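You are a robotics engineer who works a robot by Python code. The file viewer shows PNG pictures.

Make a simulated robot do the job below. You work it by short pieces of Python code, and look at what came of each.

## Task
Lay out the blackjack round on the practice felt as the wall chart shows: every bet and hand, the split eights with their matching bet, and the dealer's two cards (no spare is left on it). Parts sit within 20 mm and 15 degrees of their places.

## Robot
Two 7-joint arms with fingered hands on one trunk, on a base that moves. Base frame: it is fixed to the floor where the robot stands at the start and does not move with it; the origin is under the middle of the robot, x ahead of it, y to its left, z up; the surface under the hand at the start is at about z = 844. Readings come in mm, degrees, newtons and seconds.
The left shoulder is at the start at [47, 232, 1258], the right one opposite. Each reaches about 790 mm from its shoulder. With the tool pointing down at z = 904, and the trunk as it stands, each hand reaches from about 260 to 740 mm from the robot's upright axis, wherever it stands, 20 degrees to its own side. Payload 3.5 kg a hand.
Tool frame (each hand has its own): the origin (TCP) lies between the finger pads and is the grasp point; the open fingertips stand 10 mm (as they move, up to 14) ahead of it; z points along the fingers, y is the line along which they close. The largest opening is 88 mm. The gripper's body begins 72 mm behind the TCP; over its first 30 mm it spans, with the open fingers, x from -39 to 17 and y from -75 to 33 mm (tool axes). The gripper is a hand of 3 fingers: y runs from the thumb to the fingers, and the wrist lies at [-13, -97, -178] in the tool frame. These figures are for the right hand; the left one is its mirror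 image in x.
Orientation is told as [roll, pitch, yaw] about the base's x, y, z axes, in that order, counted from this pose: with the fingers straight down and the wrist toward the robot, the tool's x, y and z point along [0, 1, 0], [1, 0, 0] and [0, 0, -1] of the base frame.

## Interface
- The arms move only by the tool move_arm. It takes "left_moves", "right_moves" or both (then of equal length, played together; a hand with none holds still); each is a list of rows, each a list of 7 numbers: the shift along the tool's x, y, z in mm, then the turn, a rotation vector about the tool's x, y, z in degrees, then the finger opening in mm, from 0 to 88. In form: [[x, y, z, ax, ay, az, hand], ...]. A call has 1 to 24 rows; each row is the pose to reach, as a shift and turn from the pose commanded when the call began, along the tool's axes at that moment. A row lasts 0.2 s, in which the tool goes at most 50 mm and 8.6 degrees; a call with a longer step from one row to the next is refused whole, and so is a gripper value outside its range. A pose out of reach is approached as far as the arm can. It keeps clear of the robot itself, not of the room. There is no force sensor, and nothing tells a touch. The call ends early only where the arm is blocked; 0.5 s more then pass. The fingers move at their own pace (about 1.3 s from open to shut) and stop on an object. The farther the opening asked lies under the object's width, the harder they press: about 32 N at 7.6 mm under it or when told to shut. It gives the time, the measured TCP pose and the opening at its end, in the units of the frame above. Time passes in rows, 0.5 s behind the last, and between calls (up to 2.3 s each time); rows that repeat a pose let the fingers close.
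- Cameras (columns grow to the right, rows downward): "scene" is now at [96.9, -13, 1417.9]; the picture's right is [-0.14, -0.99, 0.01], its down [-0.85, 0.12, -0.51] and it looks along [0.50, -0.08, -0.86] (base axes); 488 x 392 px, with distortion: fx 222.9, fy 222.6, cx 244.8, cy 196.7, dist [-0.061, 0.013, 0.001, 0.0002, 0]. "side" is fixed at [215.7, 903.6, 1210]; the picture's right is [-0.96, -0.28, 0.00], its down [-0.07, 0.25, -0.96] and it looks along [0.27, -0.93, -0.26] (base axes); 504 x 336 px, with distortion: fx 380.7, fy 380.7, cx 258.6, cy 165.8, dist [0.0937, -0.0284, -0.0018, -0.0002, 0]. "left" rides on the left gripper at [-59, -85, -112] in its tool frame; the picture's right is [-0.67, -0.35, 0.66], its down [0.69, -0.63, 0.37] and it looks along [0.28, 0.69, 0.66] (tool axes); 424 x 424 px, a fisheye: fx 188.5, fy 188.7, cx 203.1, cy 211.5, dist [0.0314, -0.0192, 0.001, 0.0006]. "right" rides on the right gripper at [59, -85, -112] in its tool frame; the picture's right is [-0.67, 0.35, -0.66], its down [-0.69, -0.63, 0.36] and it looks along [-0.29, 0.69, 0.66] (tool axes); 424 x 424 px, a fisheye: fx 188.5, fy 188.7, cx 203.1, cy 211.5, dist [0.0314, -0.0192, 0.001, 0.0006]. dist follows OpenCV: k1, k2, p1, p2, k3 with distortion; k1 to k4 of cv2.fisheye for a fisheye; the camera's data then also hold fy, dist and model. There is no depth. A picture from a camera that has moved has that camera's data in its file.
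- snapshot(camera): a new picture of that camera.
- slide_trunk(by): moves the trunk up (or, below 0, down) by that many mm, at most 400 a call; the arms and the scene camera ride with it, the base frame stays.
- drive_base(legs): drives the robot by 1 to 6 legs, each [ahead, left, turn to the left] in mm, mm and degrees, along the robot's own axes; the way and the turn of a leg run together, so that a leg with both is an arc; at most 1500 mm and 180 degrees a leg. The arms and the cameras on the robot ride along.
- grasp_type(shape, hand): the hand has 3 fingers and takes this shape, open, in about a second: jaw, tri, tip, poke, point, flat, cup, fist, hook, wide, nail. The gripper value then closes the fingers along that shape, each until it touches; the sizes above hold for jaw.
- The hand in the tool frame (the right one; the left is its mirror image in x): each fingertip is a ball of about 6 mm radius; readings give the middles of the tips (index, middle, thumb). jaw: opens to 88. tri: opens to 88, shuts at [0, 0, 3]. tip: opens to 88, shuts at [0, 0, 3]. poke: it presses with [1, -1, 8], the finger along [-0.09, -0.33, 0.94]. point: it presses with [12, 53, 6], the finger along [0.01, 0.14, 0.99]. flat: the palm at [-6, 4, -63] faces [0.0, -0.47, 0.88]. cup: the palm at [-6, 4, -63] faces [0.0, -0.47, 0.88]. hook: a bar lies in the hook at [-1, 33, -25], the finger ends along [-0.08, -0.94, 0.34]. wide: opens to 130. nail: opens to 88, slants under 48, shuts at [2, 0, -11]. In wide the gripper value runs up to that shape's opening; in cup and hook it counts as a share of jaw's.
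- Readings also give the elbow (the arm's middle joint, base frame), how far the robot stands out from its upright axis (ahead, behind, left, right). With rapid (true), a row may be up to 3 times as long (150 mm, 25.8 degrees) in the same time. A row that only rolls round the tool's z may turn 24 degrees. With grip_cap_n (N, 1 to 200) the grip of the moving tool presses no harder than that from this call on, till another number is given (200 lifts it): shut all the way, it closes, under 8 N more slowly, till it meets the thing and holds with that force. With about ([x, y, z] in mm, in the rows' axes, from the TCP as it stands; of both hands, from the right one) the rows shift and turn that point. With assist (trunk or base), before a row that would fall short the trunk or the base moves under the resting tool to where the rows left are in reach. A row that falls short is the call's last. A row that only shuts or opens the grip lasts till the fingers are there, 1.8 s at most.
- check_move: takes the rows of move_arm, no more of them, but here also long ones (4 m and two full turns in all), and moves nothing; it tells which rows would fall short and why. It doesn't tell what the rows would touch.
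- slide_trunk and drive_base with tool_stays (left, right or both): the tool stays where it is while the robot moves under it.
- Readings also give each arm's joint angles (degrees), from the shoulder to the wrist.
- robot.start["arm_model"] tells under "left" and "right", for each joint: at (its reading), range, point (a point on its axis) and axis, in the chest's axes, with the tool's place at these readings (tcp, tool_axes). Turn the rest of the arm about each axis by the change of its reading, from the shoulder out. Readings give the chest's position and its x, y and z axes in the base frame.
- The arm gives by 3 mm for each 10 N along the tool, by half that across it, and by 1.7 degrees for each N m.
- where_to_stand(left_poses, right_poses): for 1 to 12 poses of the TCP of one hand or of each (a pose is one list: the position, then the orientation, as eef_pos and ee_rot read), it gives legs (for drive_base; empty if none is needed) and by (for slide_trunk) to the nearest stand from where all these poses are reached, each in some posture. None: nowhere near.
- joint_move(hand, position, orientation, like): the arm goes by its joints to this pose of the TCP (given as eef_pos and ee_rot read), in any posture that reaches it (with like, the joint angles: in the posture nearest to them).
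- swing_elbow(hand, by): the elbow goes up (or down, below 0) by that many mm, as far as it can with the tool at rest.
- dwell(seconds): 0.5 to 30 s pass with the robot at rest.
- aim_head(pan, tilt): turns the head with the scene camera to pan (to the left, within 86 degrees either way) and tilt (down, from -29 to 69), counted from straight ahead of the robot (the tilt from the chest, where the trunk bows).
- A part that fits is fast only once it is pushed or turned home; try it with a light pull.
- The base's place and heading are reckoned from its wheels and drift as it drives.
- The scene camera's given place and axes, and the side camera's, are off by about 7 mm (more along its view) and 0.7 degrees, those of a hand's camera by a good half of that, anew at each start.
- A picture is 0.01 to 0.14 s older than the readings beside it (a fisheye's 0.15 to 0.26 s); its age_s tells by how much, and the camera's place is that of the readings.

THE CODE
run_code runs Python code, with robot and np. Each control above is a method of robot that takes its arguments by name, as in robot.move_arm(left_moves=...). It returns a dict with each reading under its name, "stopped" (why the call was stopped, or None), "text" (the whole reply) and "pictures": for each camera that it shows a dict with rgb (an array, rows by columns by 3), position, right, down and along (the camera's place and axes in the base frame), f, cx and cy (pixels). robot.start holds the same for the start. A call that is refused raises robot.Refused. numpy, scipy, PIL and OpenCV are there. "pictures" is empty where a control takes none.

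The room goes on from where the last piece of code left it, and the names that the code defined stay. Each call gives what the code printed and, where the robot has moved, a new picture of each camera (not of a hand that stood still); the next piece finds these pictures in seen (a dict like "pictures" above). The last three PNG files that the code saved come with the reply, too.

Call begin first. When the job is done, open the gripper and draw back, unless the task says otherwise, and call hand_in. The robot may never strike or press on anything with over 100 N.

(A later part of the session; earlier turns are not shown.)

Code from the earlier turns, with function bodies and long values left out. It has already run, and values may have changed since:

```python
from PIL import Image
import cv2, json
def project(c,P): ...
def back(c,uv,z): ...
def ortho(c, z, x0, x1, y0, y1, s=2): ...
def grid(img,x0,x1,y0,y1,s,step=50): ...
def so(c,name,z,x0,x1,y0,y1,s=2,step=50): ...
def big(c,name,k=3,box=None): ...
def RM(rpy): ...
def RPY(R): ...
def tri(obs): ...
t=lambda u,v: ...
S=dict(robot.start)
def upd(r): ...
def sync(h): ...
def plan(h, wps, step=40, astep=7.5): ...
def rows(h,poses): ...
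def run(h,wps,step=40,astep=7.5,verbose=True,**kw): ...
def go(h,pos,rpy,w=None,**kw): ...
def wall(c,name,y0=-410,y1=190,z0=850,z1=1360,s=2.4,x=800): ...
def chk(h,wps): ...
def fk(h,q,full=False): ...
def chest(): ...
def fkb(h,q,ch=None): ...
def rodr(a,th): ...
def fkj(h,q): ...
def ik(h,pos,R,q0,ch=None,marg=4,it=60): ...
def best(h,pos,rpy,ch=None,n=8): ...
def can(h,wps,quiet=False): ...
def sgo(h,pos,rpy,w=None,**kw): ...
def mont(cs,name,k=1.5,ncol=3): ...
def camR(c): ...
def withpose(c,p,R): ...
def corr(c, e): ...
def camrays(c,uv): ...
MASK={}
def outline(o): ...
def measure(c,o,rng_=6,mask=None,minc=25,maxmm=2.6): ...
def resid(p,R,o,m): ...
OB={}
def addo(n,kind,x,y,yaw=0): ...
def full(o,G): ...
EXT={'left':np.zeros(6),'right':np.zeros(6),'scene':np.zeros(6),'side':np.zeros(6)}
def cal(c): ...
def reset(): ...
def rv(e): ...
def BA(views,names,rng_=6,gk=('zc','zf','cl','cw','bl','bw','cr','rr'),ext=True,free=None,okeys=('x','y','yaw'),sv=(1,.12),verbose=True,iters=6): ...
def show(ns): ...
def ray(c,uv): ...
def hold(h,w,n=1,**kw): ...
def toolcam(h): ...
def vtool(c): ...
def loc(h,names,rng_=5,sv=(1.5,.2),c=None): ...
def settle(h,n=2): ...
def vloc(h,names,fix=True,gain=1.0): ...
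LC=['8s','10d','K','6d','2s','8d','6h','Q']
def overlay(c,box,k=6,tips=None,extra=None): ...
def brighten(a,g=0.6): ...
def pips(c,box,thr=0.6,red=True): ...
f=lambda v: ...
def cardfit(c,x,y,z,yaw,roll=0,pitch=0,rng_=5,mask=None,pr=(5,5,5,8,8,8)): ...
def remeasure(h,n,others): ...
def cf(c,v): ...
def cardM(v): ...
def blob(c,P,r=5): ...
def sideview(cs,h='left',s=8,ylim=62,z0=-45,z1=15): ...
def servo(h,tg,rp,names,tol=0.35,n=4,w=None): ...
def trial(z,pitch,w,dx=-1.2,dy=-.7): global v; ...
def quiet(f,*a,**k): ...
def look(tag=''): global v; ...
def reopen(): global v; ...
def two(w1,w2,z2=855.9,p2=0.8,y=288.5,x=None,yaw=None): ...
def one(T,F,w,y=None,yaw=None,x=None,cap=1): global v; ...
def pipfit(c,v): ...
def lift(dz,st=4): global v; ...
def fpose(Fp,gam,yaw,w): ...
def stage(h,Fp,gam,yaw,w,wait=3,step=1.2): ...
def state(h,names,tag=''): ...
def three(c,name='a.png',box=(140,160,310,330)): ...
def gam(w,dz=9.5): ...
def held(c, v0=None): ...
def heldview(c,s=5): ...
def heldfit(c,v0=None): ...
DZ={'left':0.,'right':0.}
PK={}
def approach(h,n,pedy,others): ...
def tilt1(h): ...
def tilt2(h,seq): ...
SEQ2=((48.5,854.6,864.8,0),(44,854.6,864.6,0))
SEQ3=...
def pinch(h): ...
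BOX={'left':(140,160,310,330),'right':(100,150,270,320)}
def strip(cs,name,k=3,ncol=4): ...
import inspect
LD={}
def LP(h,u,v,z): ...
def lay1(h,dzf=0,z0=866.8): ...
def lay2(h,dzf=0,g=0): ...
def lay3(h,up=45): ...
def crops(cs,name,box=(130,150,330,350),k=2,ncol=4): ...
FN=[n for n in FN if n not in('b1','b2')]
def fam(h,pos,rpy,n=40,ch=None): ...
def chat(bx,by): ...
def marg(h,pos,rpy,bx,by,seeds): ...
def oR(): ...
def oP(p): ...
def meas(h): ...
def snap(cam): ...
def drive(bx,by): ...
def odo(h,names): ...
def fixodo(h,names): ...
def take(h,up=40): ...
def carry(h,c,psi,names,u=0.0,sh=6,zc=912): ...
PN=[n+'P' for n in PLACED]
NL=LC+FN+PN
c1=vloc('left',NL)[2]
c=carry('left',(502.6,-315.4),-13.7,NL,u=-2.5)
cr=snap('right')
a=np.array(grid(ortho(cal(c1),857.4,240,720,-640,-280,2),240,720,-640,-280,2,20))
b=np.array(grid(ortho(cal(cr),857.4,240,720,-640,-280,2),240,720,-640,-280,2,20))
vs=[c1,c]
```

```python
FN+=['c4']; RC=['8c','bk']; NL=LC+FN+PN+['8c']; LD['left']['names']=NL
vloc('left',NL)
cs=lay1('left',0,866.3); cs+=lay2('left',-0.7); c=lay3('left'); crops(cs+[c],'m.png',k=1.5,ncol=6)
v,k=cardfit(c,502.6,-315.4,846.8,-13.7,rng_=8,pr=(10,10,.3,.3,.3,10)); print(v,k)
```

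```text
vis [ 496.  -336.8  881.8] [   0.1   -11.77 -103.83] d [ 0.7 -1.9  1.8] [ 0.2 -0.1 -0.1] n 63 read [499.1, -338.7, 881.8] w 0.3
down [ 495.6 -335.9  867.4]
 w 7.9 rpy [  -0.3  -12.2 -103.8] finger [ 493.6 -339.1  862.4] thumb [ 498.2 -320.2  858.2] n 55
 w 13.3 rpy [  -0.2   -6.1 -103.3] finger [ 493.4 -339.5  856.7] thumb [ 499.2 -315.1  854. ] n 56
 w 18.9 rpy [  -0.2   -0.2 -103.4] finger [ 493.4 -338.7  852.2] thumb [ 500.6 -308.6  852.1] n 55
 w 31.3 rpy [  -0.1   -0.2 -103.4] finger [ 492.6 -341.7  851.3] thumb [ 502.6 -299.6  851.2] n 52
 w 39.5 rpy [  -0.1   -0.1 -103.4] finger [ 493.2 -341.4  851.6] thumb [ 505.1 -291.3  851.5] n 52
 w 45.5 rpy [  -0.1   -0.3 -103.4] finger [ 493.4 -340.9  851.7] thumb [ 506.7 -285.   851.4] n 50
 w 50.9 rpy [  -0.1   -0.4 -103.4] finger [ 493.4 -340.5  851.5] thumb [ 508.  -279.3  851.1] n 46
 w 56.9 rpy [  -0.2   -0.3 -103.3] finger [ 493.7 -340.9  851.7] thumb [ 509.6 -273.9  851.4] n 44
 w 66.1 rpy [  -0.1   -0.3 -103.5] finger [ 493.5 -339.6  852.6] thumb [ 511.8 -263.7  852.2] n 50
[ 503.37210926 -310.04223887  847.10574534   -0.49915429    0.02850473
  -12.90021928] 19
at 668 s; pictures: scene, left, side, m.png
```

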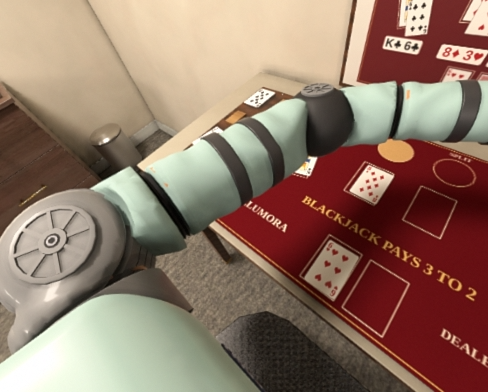

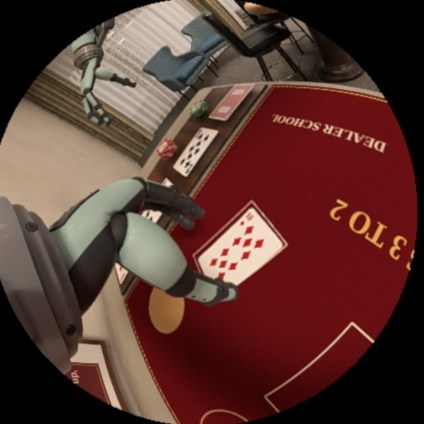

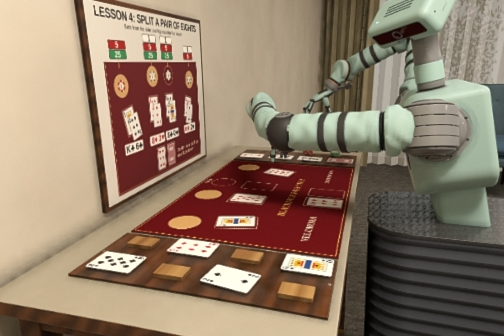

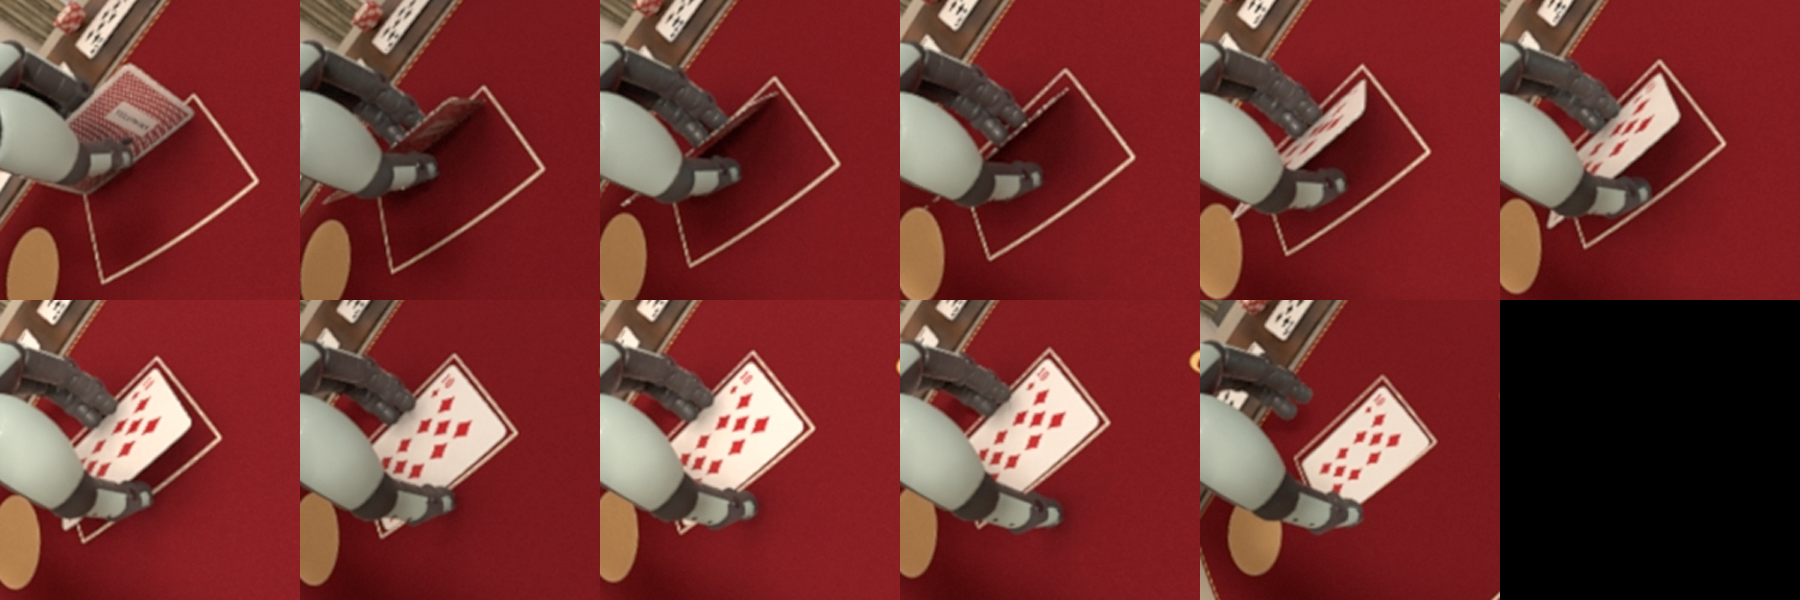

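```python
FN.remove('b4'); OB['10dP']=dict(kind='card',x=503,y=-315,yaw=-13.5,z=846.9); PN.append('10dP')
v,k=cardfit(c,503,-315,846.8,-13.7,rng_=2,pr=(10,10,.3,.3,.3,10)); print(v,k)
NL=LC+FN+PN+['8c']
sgo('left',[510,-200,930],[0,0,-95],64,step=25,verbose=False); c1=vloc('left',NL)[2]
sgo('left',[520,-60,930],[0,0,-90],64,step=25,verbose=False); c2=vloc('left',NL)[2]
for r_ in(4,2): BA([c,c1,c2],NL+['c3'],r_,gk=('rr',) if False else (),ext=False,free=['c3'])
print(OB['c3'])
sgo('left',[470,140,930],[0,0,-90],64,step=25,verbose=False)
drive(5,20); fixodo('left',NL)
sgo('left',[430,365,915],[0,-1.8,-94],64,step=25,verbose=False); vloc('left',NL)
c=approach('left','2s',370.5,NL); cs=[c]+tilt1('left')+tilt2('left',SEQ2); crops(cs,'m.png',ncol=3); three(cs[-1],'a.png'); print(S['left_joint angles'])
```

```text
[ 502.35737986 -314.85836338  846.80004686   -0.00012221    0.00000608
  -12.42957491] 8
   q [95.7, 35.1, -63.3, 86.0, 124.2, -75.8, -6.4] elbow [407.5, 149.8, 1068.3]
  vis [ 508.7 -200.1  926.9] [  0.07  -0.31 -95.42] d [-1.3 -0.1 -3.1] [-0.3 -0.  -0.4] n 102 read [510.6, -204.1, 927.4] w 64.1
   q [87.8, 56.8, -59.1, 96.9, 131.4, -78.3, -11.9] elbow [364.8, 262.8, 1075.8]
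  vis [521.3 -58.9 932. ] [  0.13  -0.26 -90.04] d [1.3 1.1 2. ] [-0.3 -0.1 -0. ] n 157 read [525.1, -62.9, 932.7] w 64.1
n 352 med px 0.137 {} []
n 333 med px 0.12 {} []
{'kind': 'ring', 'x': 647.7278834967731, 'y': -157.2735539432362, 'yaw': 0.0}
   q [68.0, 88.2, -47.5, 105.6, 151.1, -84.7, -34.7] elbow [235.3, 374.1, 1099.2]
base [4.1, 19.4, -0.1] None t 677.5
odo: vis-read [ 0.1  0.3 -0.2] [ 0.14  0.09 -0.06] n 132
  vis [468.2 297.2 932.2] [ -0.19   0.41 -89.73] d [ 0.1  0.2 -0.3] [ 0.1  0.1 -0.1] n 132 read [472.9, 291.9, 932.6] w 64.1
ODO [-3.49396903  4.6801087   0.17798899]
   q [55.2, 99.7, -44.6, 104.6, 163.2, -86.0, -55.2] elbow [176.6, 547.5, 1123.2]
  vis [429.4 365.7 916.1] [  0.09  -1.88 -94.03] d [-0.6  0.7  1.1] [-0.1 -0.1 -0. ] n 107 read [434.5, 359.7, 915.1] w 64.1
straddle [424.8 375.2 858.2] [  0.2  -1.8 -90.2] elbow [172.5, 548.4, 1109.2]
 w 56.0 rpy [  0.1  -1.9 -89.6] finger [424.9 340.7 856.3] thumb [424.5 408.6 854.1] n 72
 w 54.8 rpy [  0.1  -1.9 -89.7] finger [425.4 338.9 856.6] thumb [425.  405.7 854.4] n 72
 w 54.8 rpy [ -0.2   0.1 -89.7] finger [425.4 337.6 854.4] thumb [425.  404.4 854.5] n 72
 w 49.0 rpy [ -0.3   9.4 -90.1] finger [425.9 342.5 856.6] thumb [426.1 402.7 866.6] n 78
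 w 44.3 rpy [ -0.3  10.2 -90.2] finger [426.4 343.  856.7] thumb [426.6 398.4 866.6] n 78
[53.6, 97.1, -46.5, 110.8, 142.9, -79.1, -44.9]
at 700 s; pictures: scene, right, left, side, m.png, a.png
```

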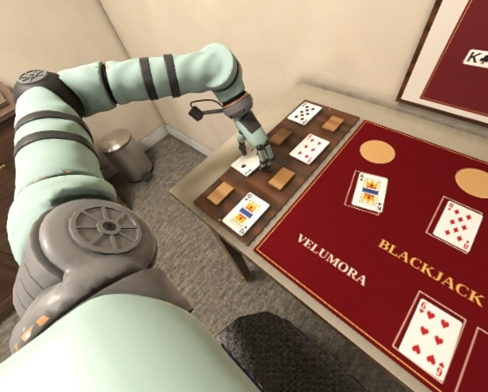

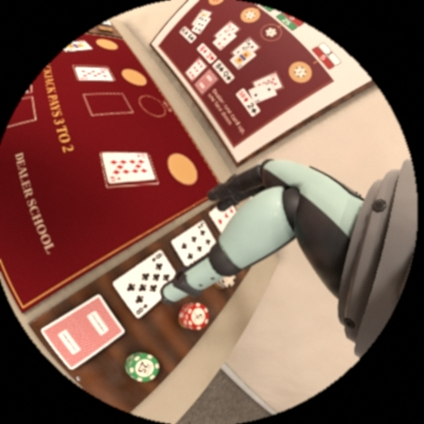

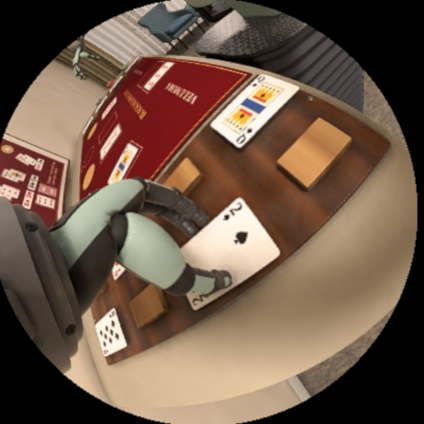

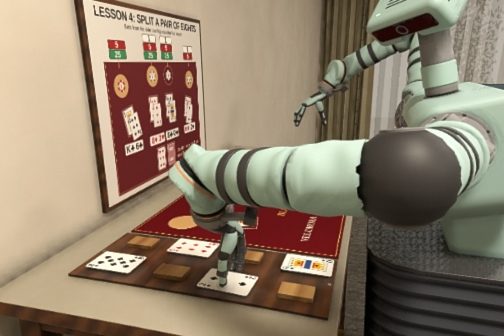

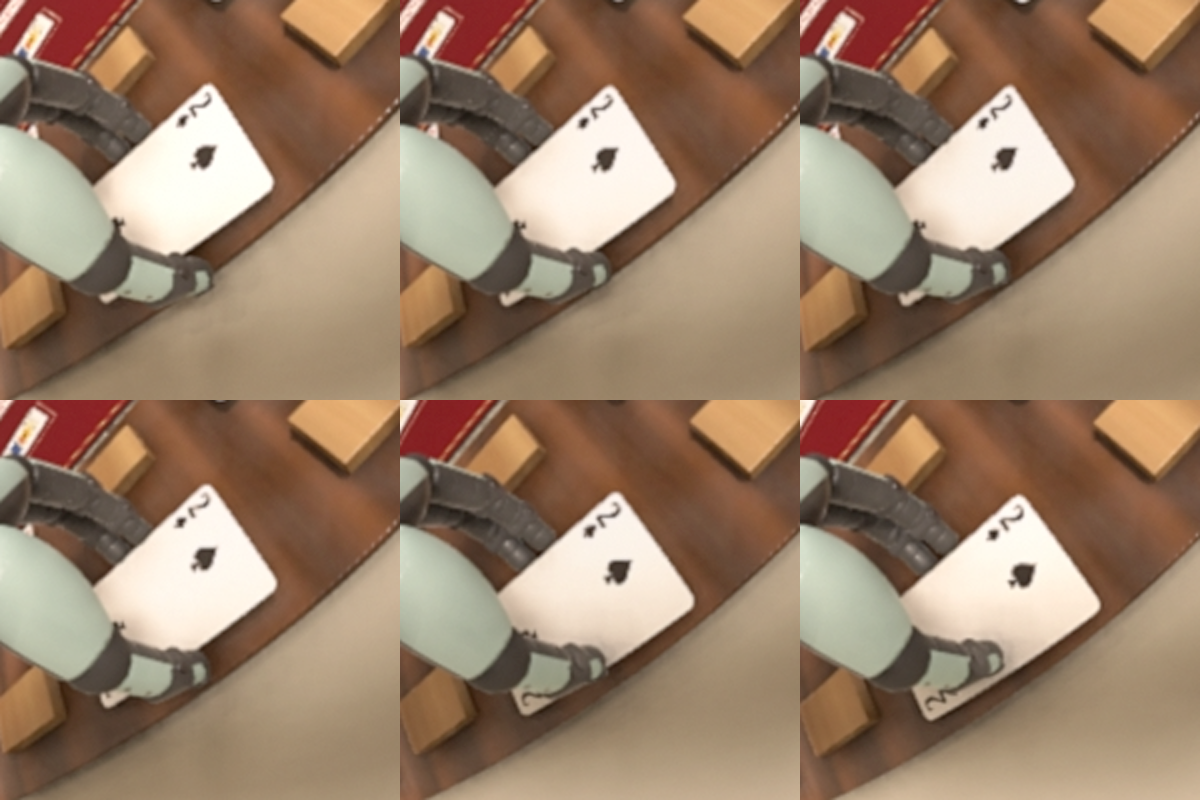

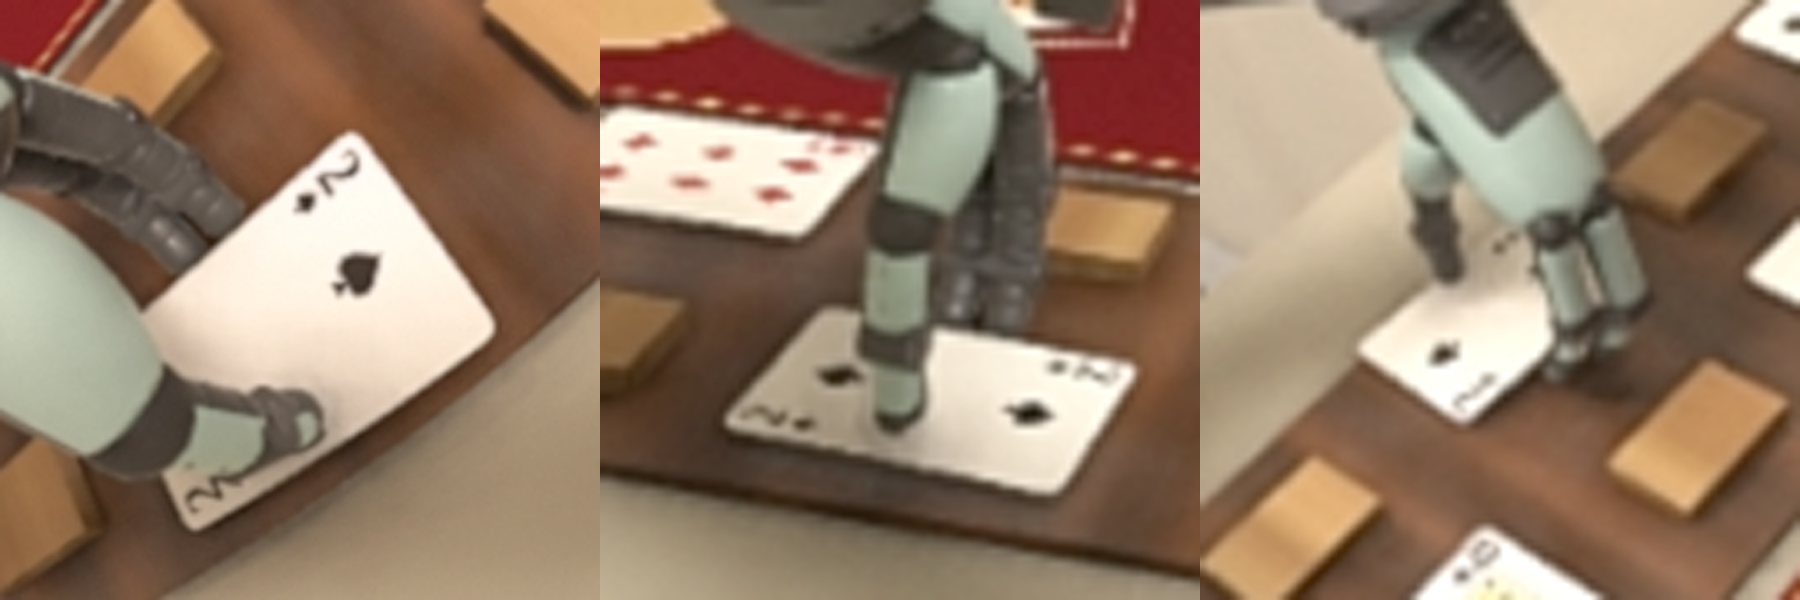

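```python
k=PK['left']
stage('left',[k['x'],k['yf']-2,857],9.5,-90,64,wait=1,step=2)
go('left',[k['x'],375,895],[0,0,-90],64,step=6,verbose=False); p,R,c=vloc('left',[n for n in NL if n!='2s'])
v,n_=cardfit(c,425,376,857.4,0,rng_=6,pr=(10,10,.3,.3,.3,10)); print(v,n_)
```

```text
  vis [425.4 376.2 896.4] [ -0.21  -0.   -90.01] d [0.5 1.2 1.4] [-0.   0.2 -0. ] n 72 read [430.6, 371.5, 896.8] w 63.4
[426.62970758 377.97729138 857.38782914   0.0226532    0.02288274
  -3.14458003] 21
at 704 s; pictures: scene, left, side
```

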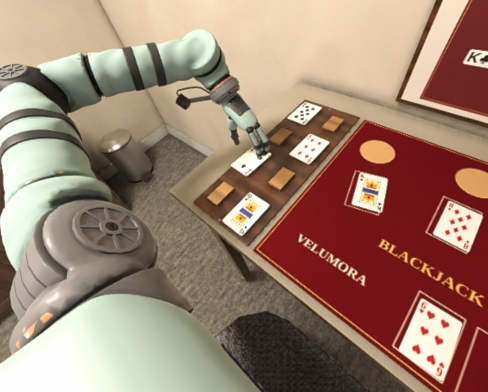

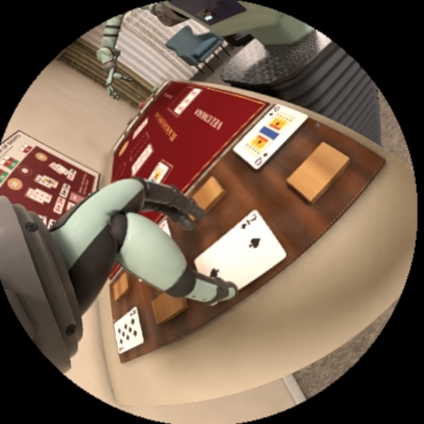

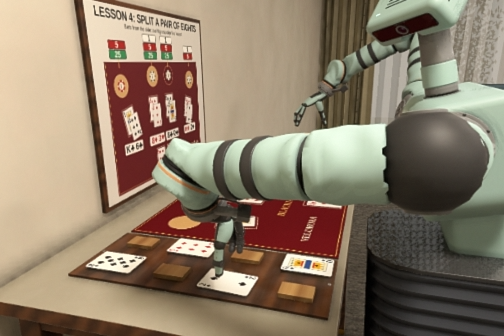

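```python
OB['2s'].update(x=v[0],y=v[1],yaw=v[5])
def tilt1(h):
    k=PK[h]; dz=DZ[h]; out=[]
    for w,zf,g in((56,856.5,-1.8),(52,856.5,-1.8),(48.5,855,0)):
        stage(h,[k['x'],k['yf'],zf+dz],g,k['Y0'],w); c=state(h,k['names'])
        if w<53:
            for cap in(1,2,3.5,6):
                if S[h+'_width']<w+1.5: break
                hold(h,w,4,grip_cap_n=cap); c=state(h,k['names'],'cap %g'%cap)
            if S[h+'_width']>=w+1.5: hold(h,w,1,grip_cap_n=1); raise RuntimeError('card does not ride up')
            hold(h,w,1,grip_cap_n=1)
        out.append(c)
    return out
c=approach('left','2s',370.5,NL); cs=[c]+tilt1('left'); crops(cs,'m.png',ncol=4); three(cs[-1],'a.png')
```

```text
straddle [425.1 374.9 858.2] [ -0.1  -1.8 -90.1] elbow [175.6, 547.3, 1110.9]
 w 55.9 rpy [ -0.1  -1.7 -90.2] finger [425.  340.9 856.3] thumb [425.2 408.8 854.2] n 72
 w 54.3 rpy [ -0.1  -1.7 -89.6] finger [426.1 339.9 856.1] thumb [425.7 406.2 854.1] n 72
cap 1 w 54.3 rpy [ -0.1  -1.7 -89.6] finger [426.1 339.9 856.1] thumb [425.7 406.2 854.1] n 72
cap 2 w 53.0 rpy [ -0.2  -1.7 -89.7] finger [426.1 340.8 856.4] thumb [425.7 405.7 854.5] n 70
 w 53.0 rpy [  0.3  -0.1 -89.6] finger [426.3 339.1 854.6] thumb [425.9 404.1 854.5] n 72
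cap 1 w 53.0 rpy [  0.3  -0.1 -89.6] finger [426.3 339.1 854.6] thumb [425.9 404.1 854.5] n 72
cap 2 w 53.0 rpy [  0.3  -0.1 -89.6] finger [426.3 339.1 854.6] thumb [425.9 404.1 854.5] n 72
cap 3.5 w 52.8 rpy [  0.2  -0.1 -89.7] finger [426.3 339.2 854.7] thumb [425.9 404.  854.6] n 72
cap 6 w 52.4 rpy [  0.3   0.  -89.7] finger [426.3 339.3 855.6] thumb [425.9 403.7 855.7] n 72
Traceback (most recent call last):
  File "code104", line 15, in <module>
    c=approach('left','2s',370.5,NL); cs=[c]+tilt1('left'); crops(cs,'m.png',ncol=4); three(cs[-1],'a.png')
                                             ~~~~~^^^^^^^^
  File "code104", line 11, in tilt1
    if S[h+'_width']>=w+1.5: hold(h,w,1,grip_cap_n=1); raise RuntimeError('card does not ride up')
                                                       ^^^^^^^^^^^^^^^^^^^^^^^^^^^^^^^^^^^^^^^^^^^
RuntimeError: card does not ride up
at 727 s; pictures: scene, left, side
```

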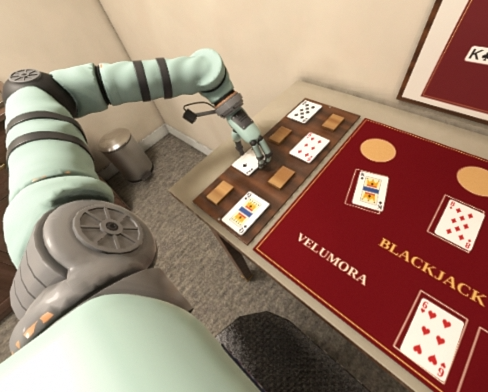

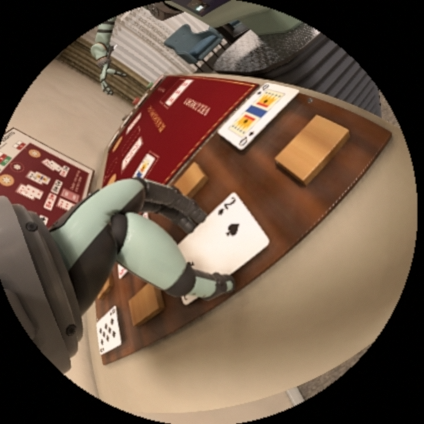

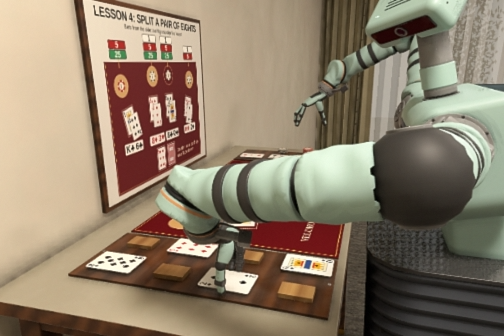

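```python
c=state('left',PK['left']['names']); print(S['left_fingertips']); three(c,'a.png')
print(cardfit(c,426,373,857.4,0,rng_=5,pr=(10,10,3,5,5,10)))
u=(190,255,250,315)
Image.fromarray(brighten(cv2.resize(c['rgb'][190:320,150:280],None,fx=7,fy=7,interpolation=cv2.INTER_CUBIC),.8)).save('z.png')
```

```text
w 53.6 rpy [  0.1   0.1 -89.9] finger [426.5 340.1 855.9] thumb [426.3 405.7 856.1] n 64
[[-8.2, 32.1, 2.6], [8.1, 32.2, 2.6], [-1.6, -34.8, 3.3]]
(array([427.39174628, 373.91953119, 857.0888217 ,   0.92469228,
         0.74697287,  -1.59069942]), 16)
at 727 s; pictures: scene, side, a.png, z.png
```

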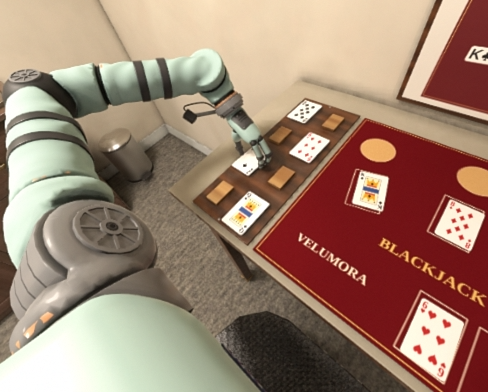

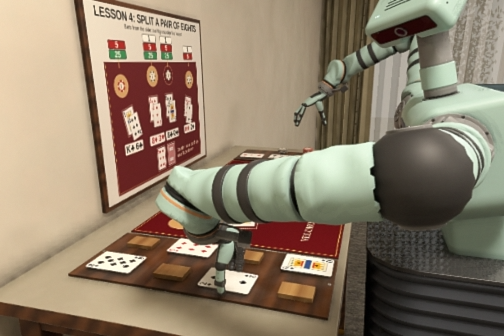

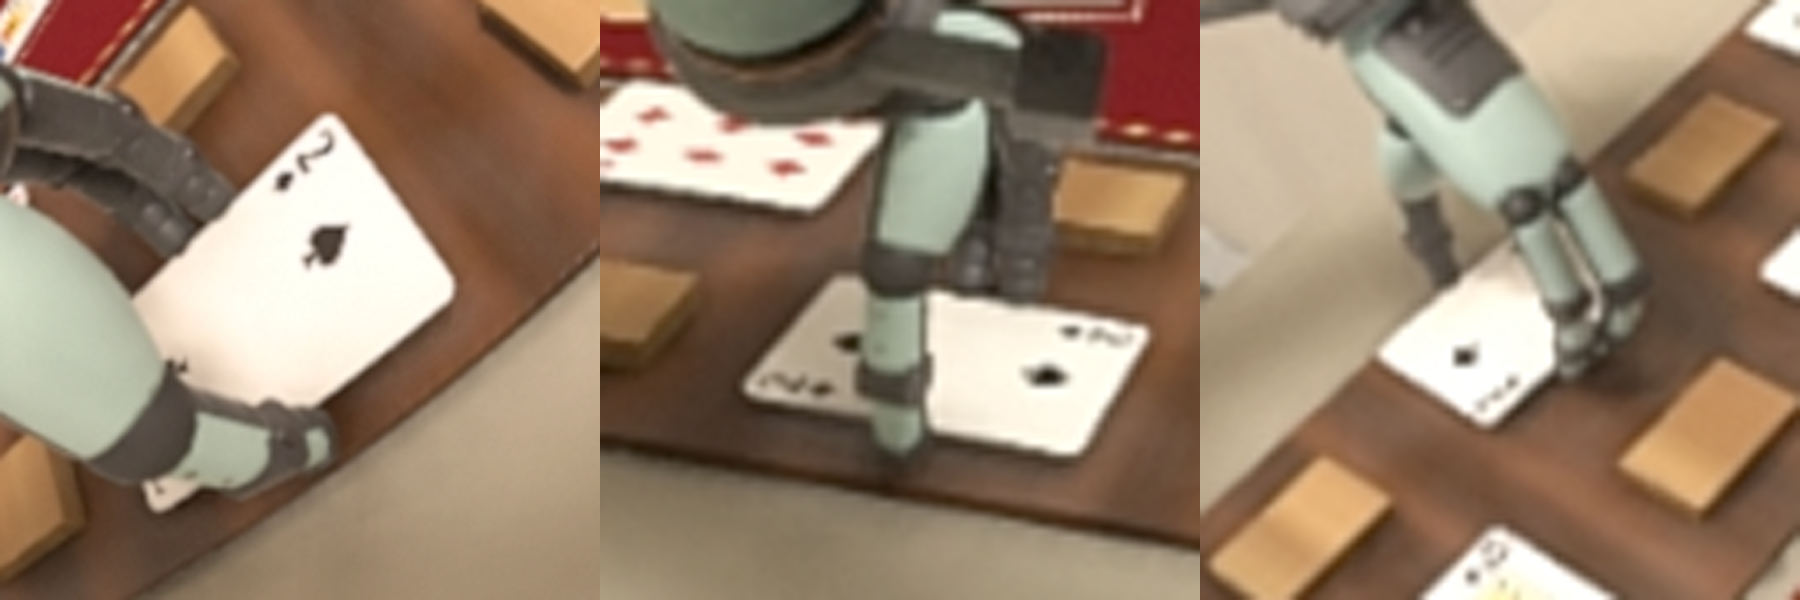

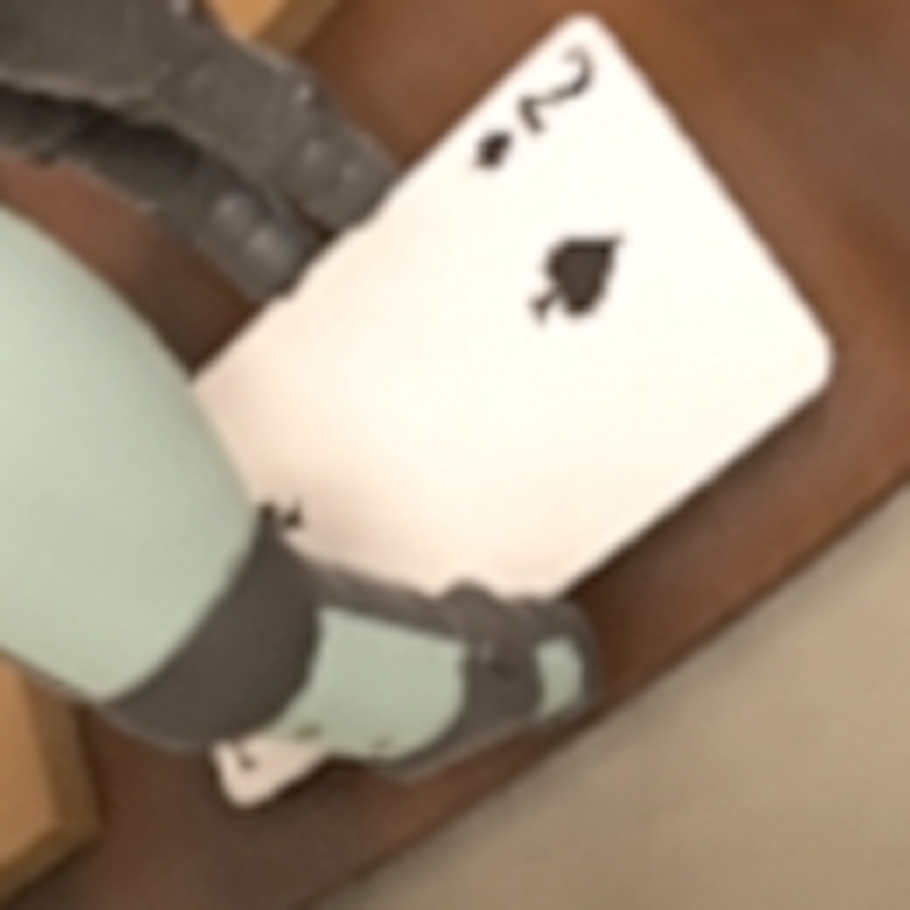

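```python
k=PK['left']
stage('left',[k['x'],k['yf']-1,856.2],-1.8,-90,60,wait=2); p,R,c=vloc('left',k['names'])
stage('left',[k['x'],k['yf'],855.8],-2.5,-90,56.5,wait=3); c=state('left',k['names']); cs=[c]
stage('left',[k['x'],k['yf'],855.8],-2.5,-90,52,wait=3); c=state('left',k['names']); cs.append(c)
if S['left_width']>53.3: hold('left',52,4,grip_cap_n=2); c=state('left',k['names']); cs.append(c)
print(S['left_fingertips'],S['left_eef_pos'])
crops(cs,'m.png',ncol=3); three(c,'a.png')
```

```text
vis [425.5 375.1 857.4] [  0.34  -2.01 -89.65] d [ 0.1 -0.7 -0.6] [-0.2 -0.3  0.4] n 72 read [430.0, 372.6, 858.6] w 60.0
 w 56.6 rpy [ -0.1  -2.2 -90.3] finger [425.8 342.5 857.4] thumb [426.1 411.1 854.8] n 68
 w 51.3 rpy [ -0.1  -2.2 -90.2] finger [426.  343.1 857. ] thumb [426.2 406.3 854.6] n 72
[[-8.3, 32.3, 2.9], [8.0, 32.7, 3.1], [-0.3, -32.6, 1.9]] [431.9, 371.4, 858.5]
at 733 s; pictures: scene, left, side, m.png, a.png
```

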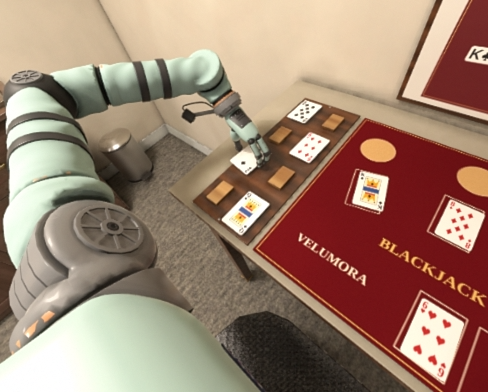

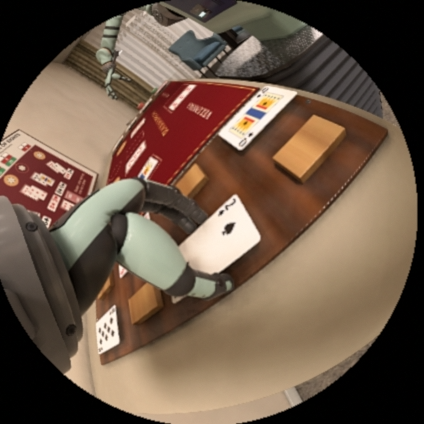

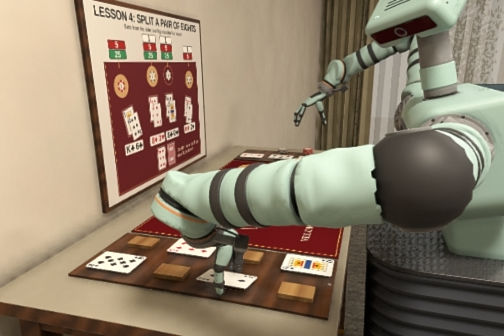

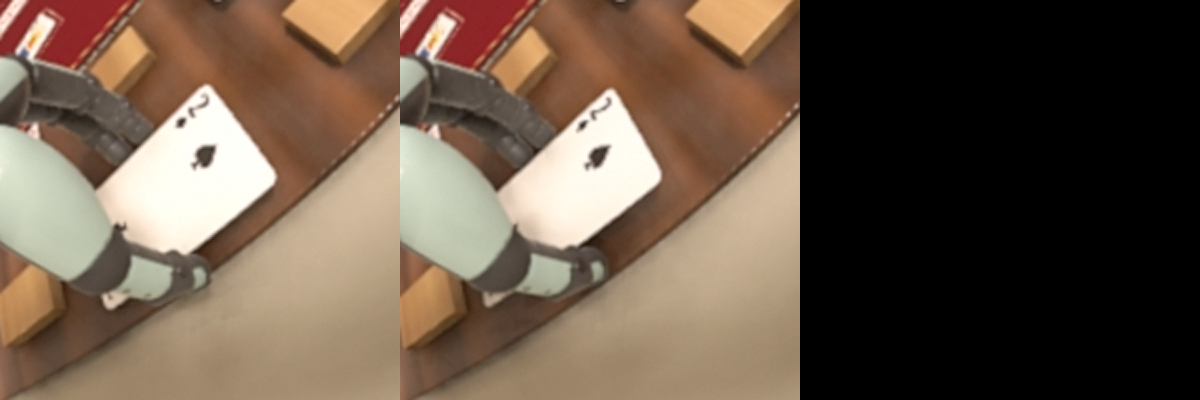

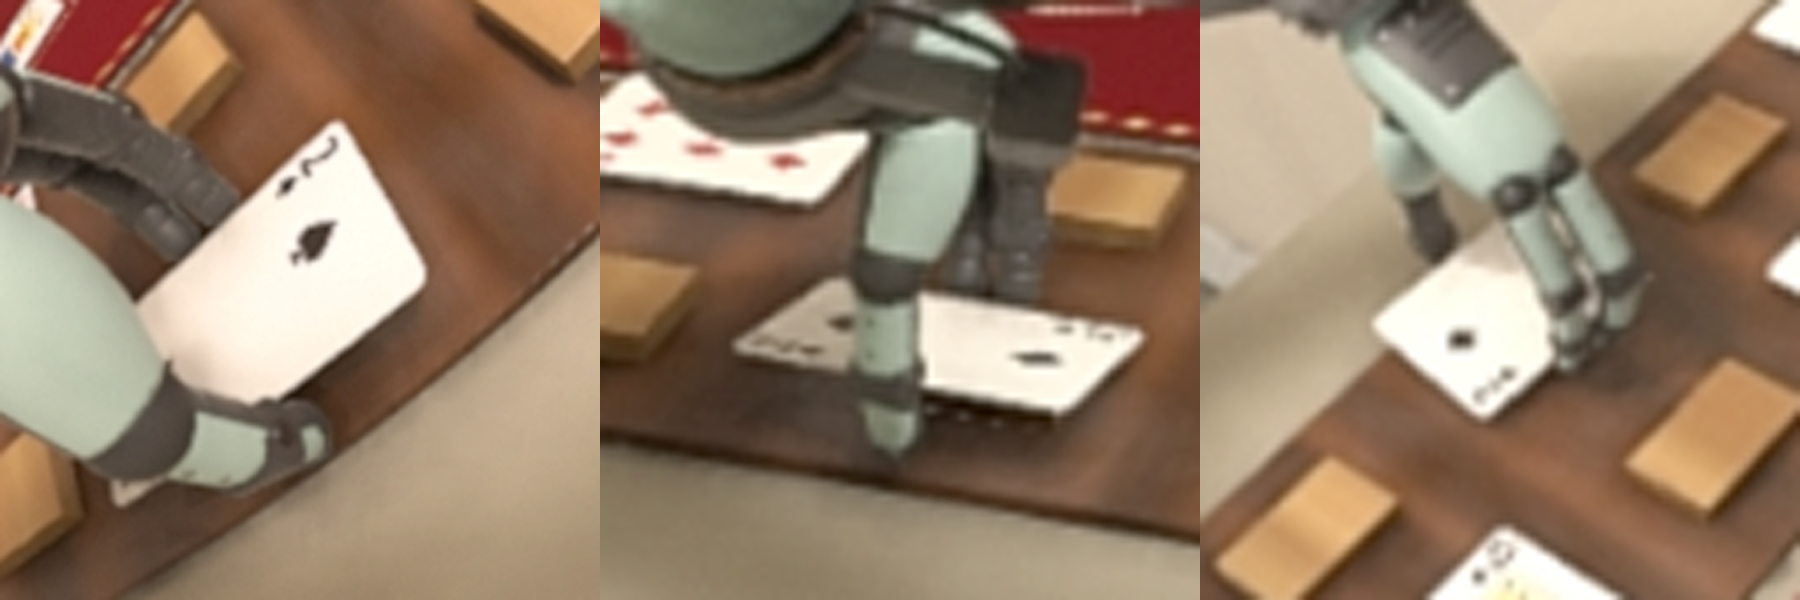

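```python
p,R,c=vloc('left',k['names'],gain=.6)
stage('left',[k['x'],k['yf'],855],0,-90,48.5); cs=[state('left',k['names'])]
cs+=tilt2('left',SEQ2); crops(cs,'m.png',ncol=3); three(cs[-1],'a.png')
```

```text
vis [426.1 374.8 858.8] [ -0.11  -2.17 -90.2 ] d [0.7 2.  1.3] [ 0.3  0.1 -0.2] n 72 read [431.9, 371.4, 858.5] w 50.8
 w 47.5 rpy [ -0.1  -0.1 -90.1] finger [425.6 341.6 854.6] thumb [425.8 401.1 854.4] n 72
 w 47.8 rpy [ -0.4   9.5 -90.4] finger [425.3 343.7 856.1] thumb [425.7 402.7 866. ] n 78
 w 44.1 rpy [ -0.5  10.3 -90.5] finger [425.9 343.4 856.5] thumb [426.3 398.6 866.5] n 78
at 739 s; pictures: scene, left, side, m.png, a.png
```

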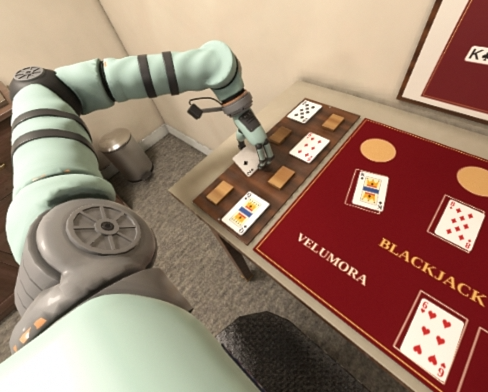

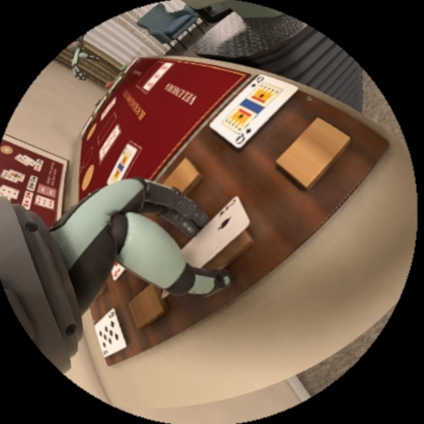

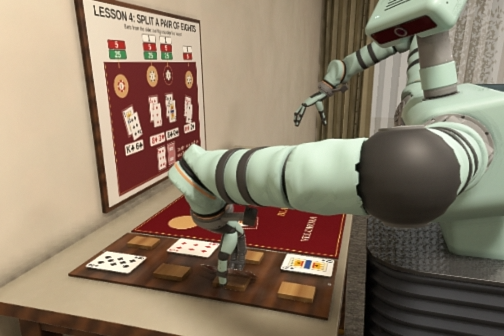

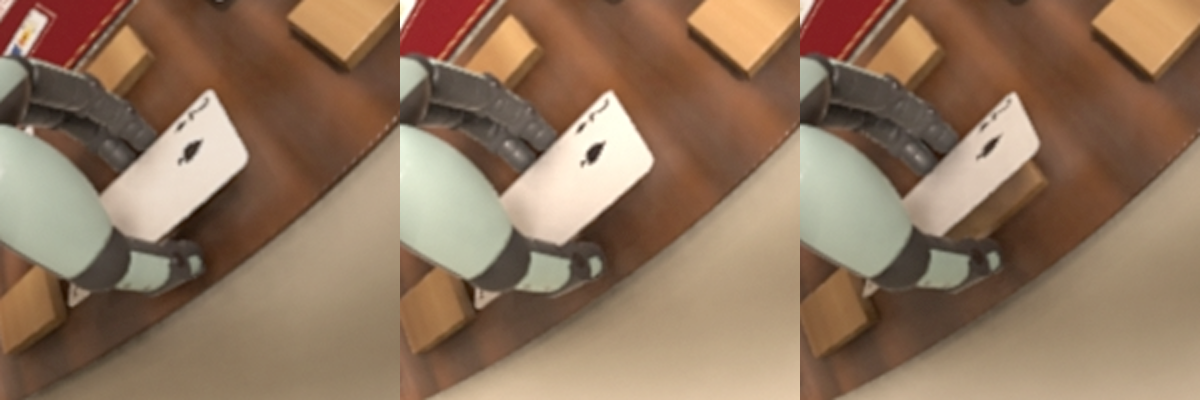

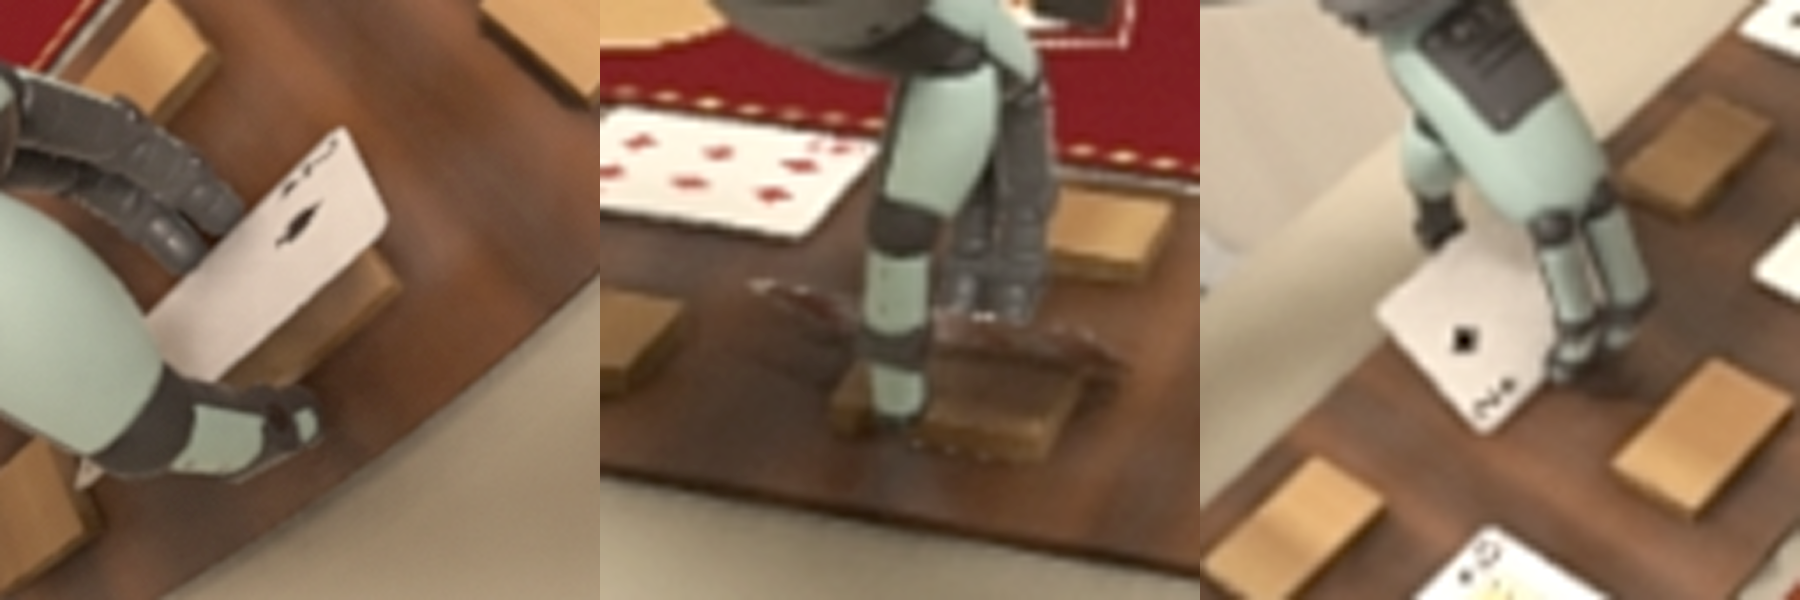

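```python
vloc('left',k['names'],gain=.8)
cs=tilt2('left',SEQ3[:4]); vloc('left',k['names'],gain=.6); cs+=tilt2('left',SEQ3[4:]); c=take('left',50); LC.remove('2s'); NL=LC+FN+PN+['8c']
crops(cs+[c],'m.png',k=1.5,ncol=5); three(c,'a.png'); Image.fromarray(heldview(c)).save('h.png')
```

```text
vis [426.1 370.5 864.5] [ -0.5   10.29 -90.47] d [0.7 2.8 2. ] [ 0.   0.5 -0.4] n 78 read [430.8, 364.2, 863.2] w 44.1
 w 39.0 rpy [ -0.2  10.6 -90.4] finger [425.5 342.  855.3] thumb [425.9 392.2 864.7] n 79
 w 35.3 rpy [  0.1  11.6 -89.9] finger [425.8 341.7 855.3] thumb [425.8 388.  864.8] n 80
 w 32.8 rpy [  0.1  12.4 -89.9] finger [425.7 340.4 854.8] thumb [425.6 384.1 864.4] n 84
 w 27.1 rpy [  0.1  13.6 -89.9] finger [425.6 341.6 855.3] thumb [425.6 379.6 864.5] n 84
  vis [425.6 359.9 862.9] [  0.14  13.6  -89.93] d [0.1 0.4 0.5] [ 0.2 -0.1  0. ] n 84 read [430.8, 353.3, 861.7] w 27.1
 w 23.5 rpy [  0.1  14.  -90. ] finger [425.5 341.1 855.3] thumb [425.5 375.6 863.9] n 85
 w 19.3 rpy [  0.1  14.  -90. ] finger [425.  341.8 856.4] thumb [425.  372.1 863.9] n 85
 w 16.3 rpy [ -0.   11.3 -90. ] finger [425.5 341.5 859.7] thumb [425.5 369.2 865.3] n 85
 w 12.1 rpy [  0.   6. -90.] finger [425.7 341.9 863.2] thumb [425.7 365.9 865.8] n 83
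 w 11.2 rpy [  0.2   0.  -90. ] finger [425.9 340.1 866. ] thumb [425.9 363.3 866. ] n 80
 w 0.0 rpy [  0.3  -0.  -90. ] finger [425.  343.3 866.2] thumb [425.  355.3 866.2] n 80
[[-8.4, 3.9, 3.9], [7.2, 4.4, 3.7], [0.6, -6.1, 2.8]]
depth 21.15442689931683
 w 0.0 rpy [  0.3   0.1 -90.1] finger [424.5 342.8 916.3] thumb [424.5 354.8 916.3] n 79
at 761 s; pictures: scene, left, side, m.png, a.png, h.png
```

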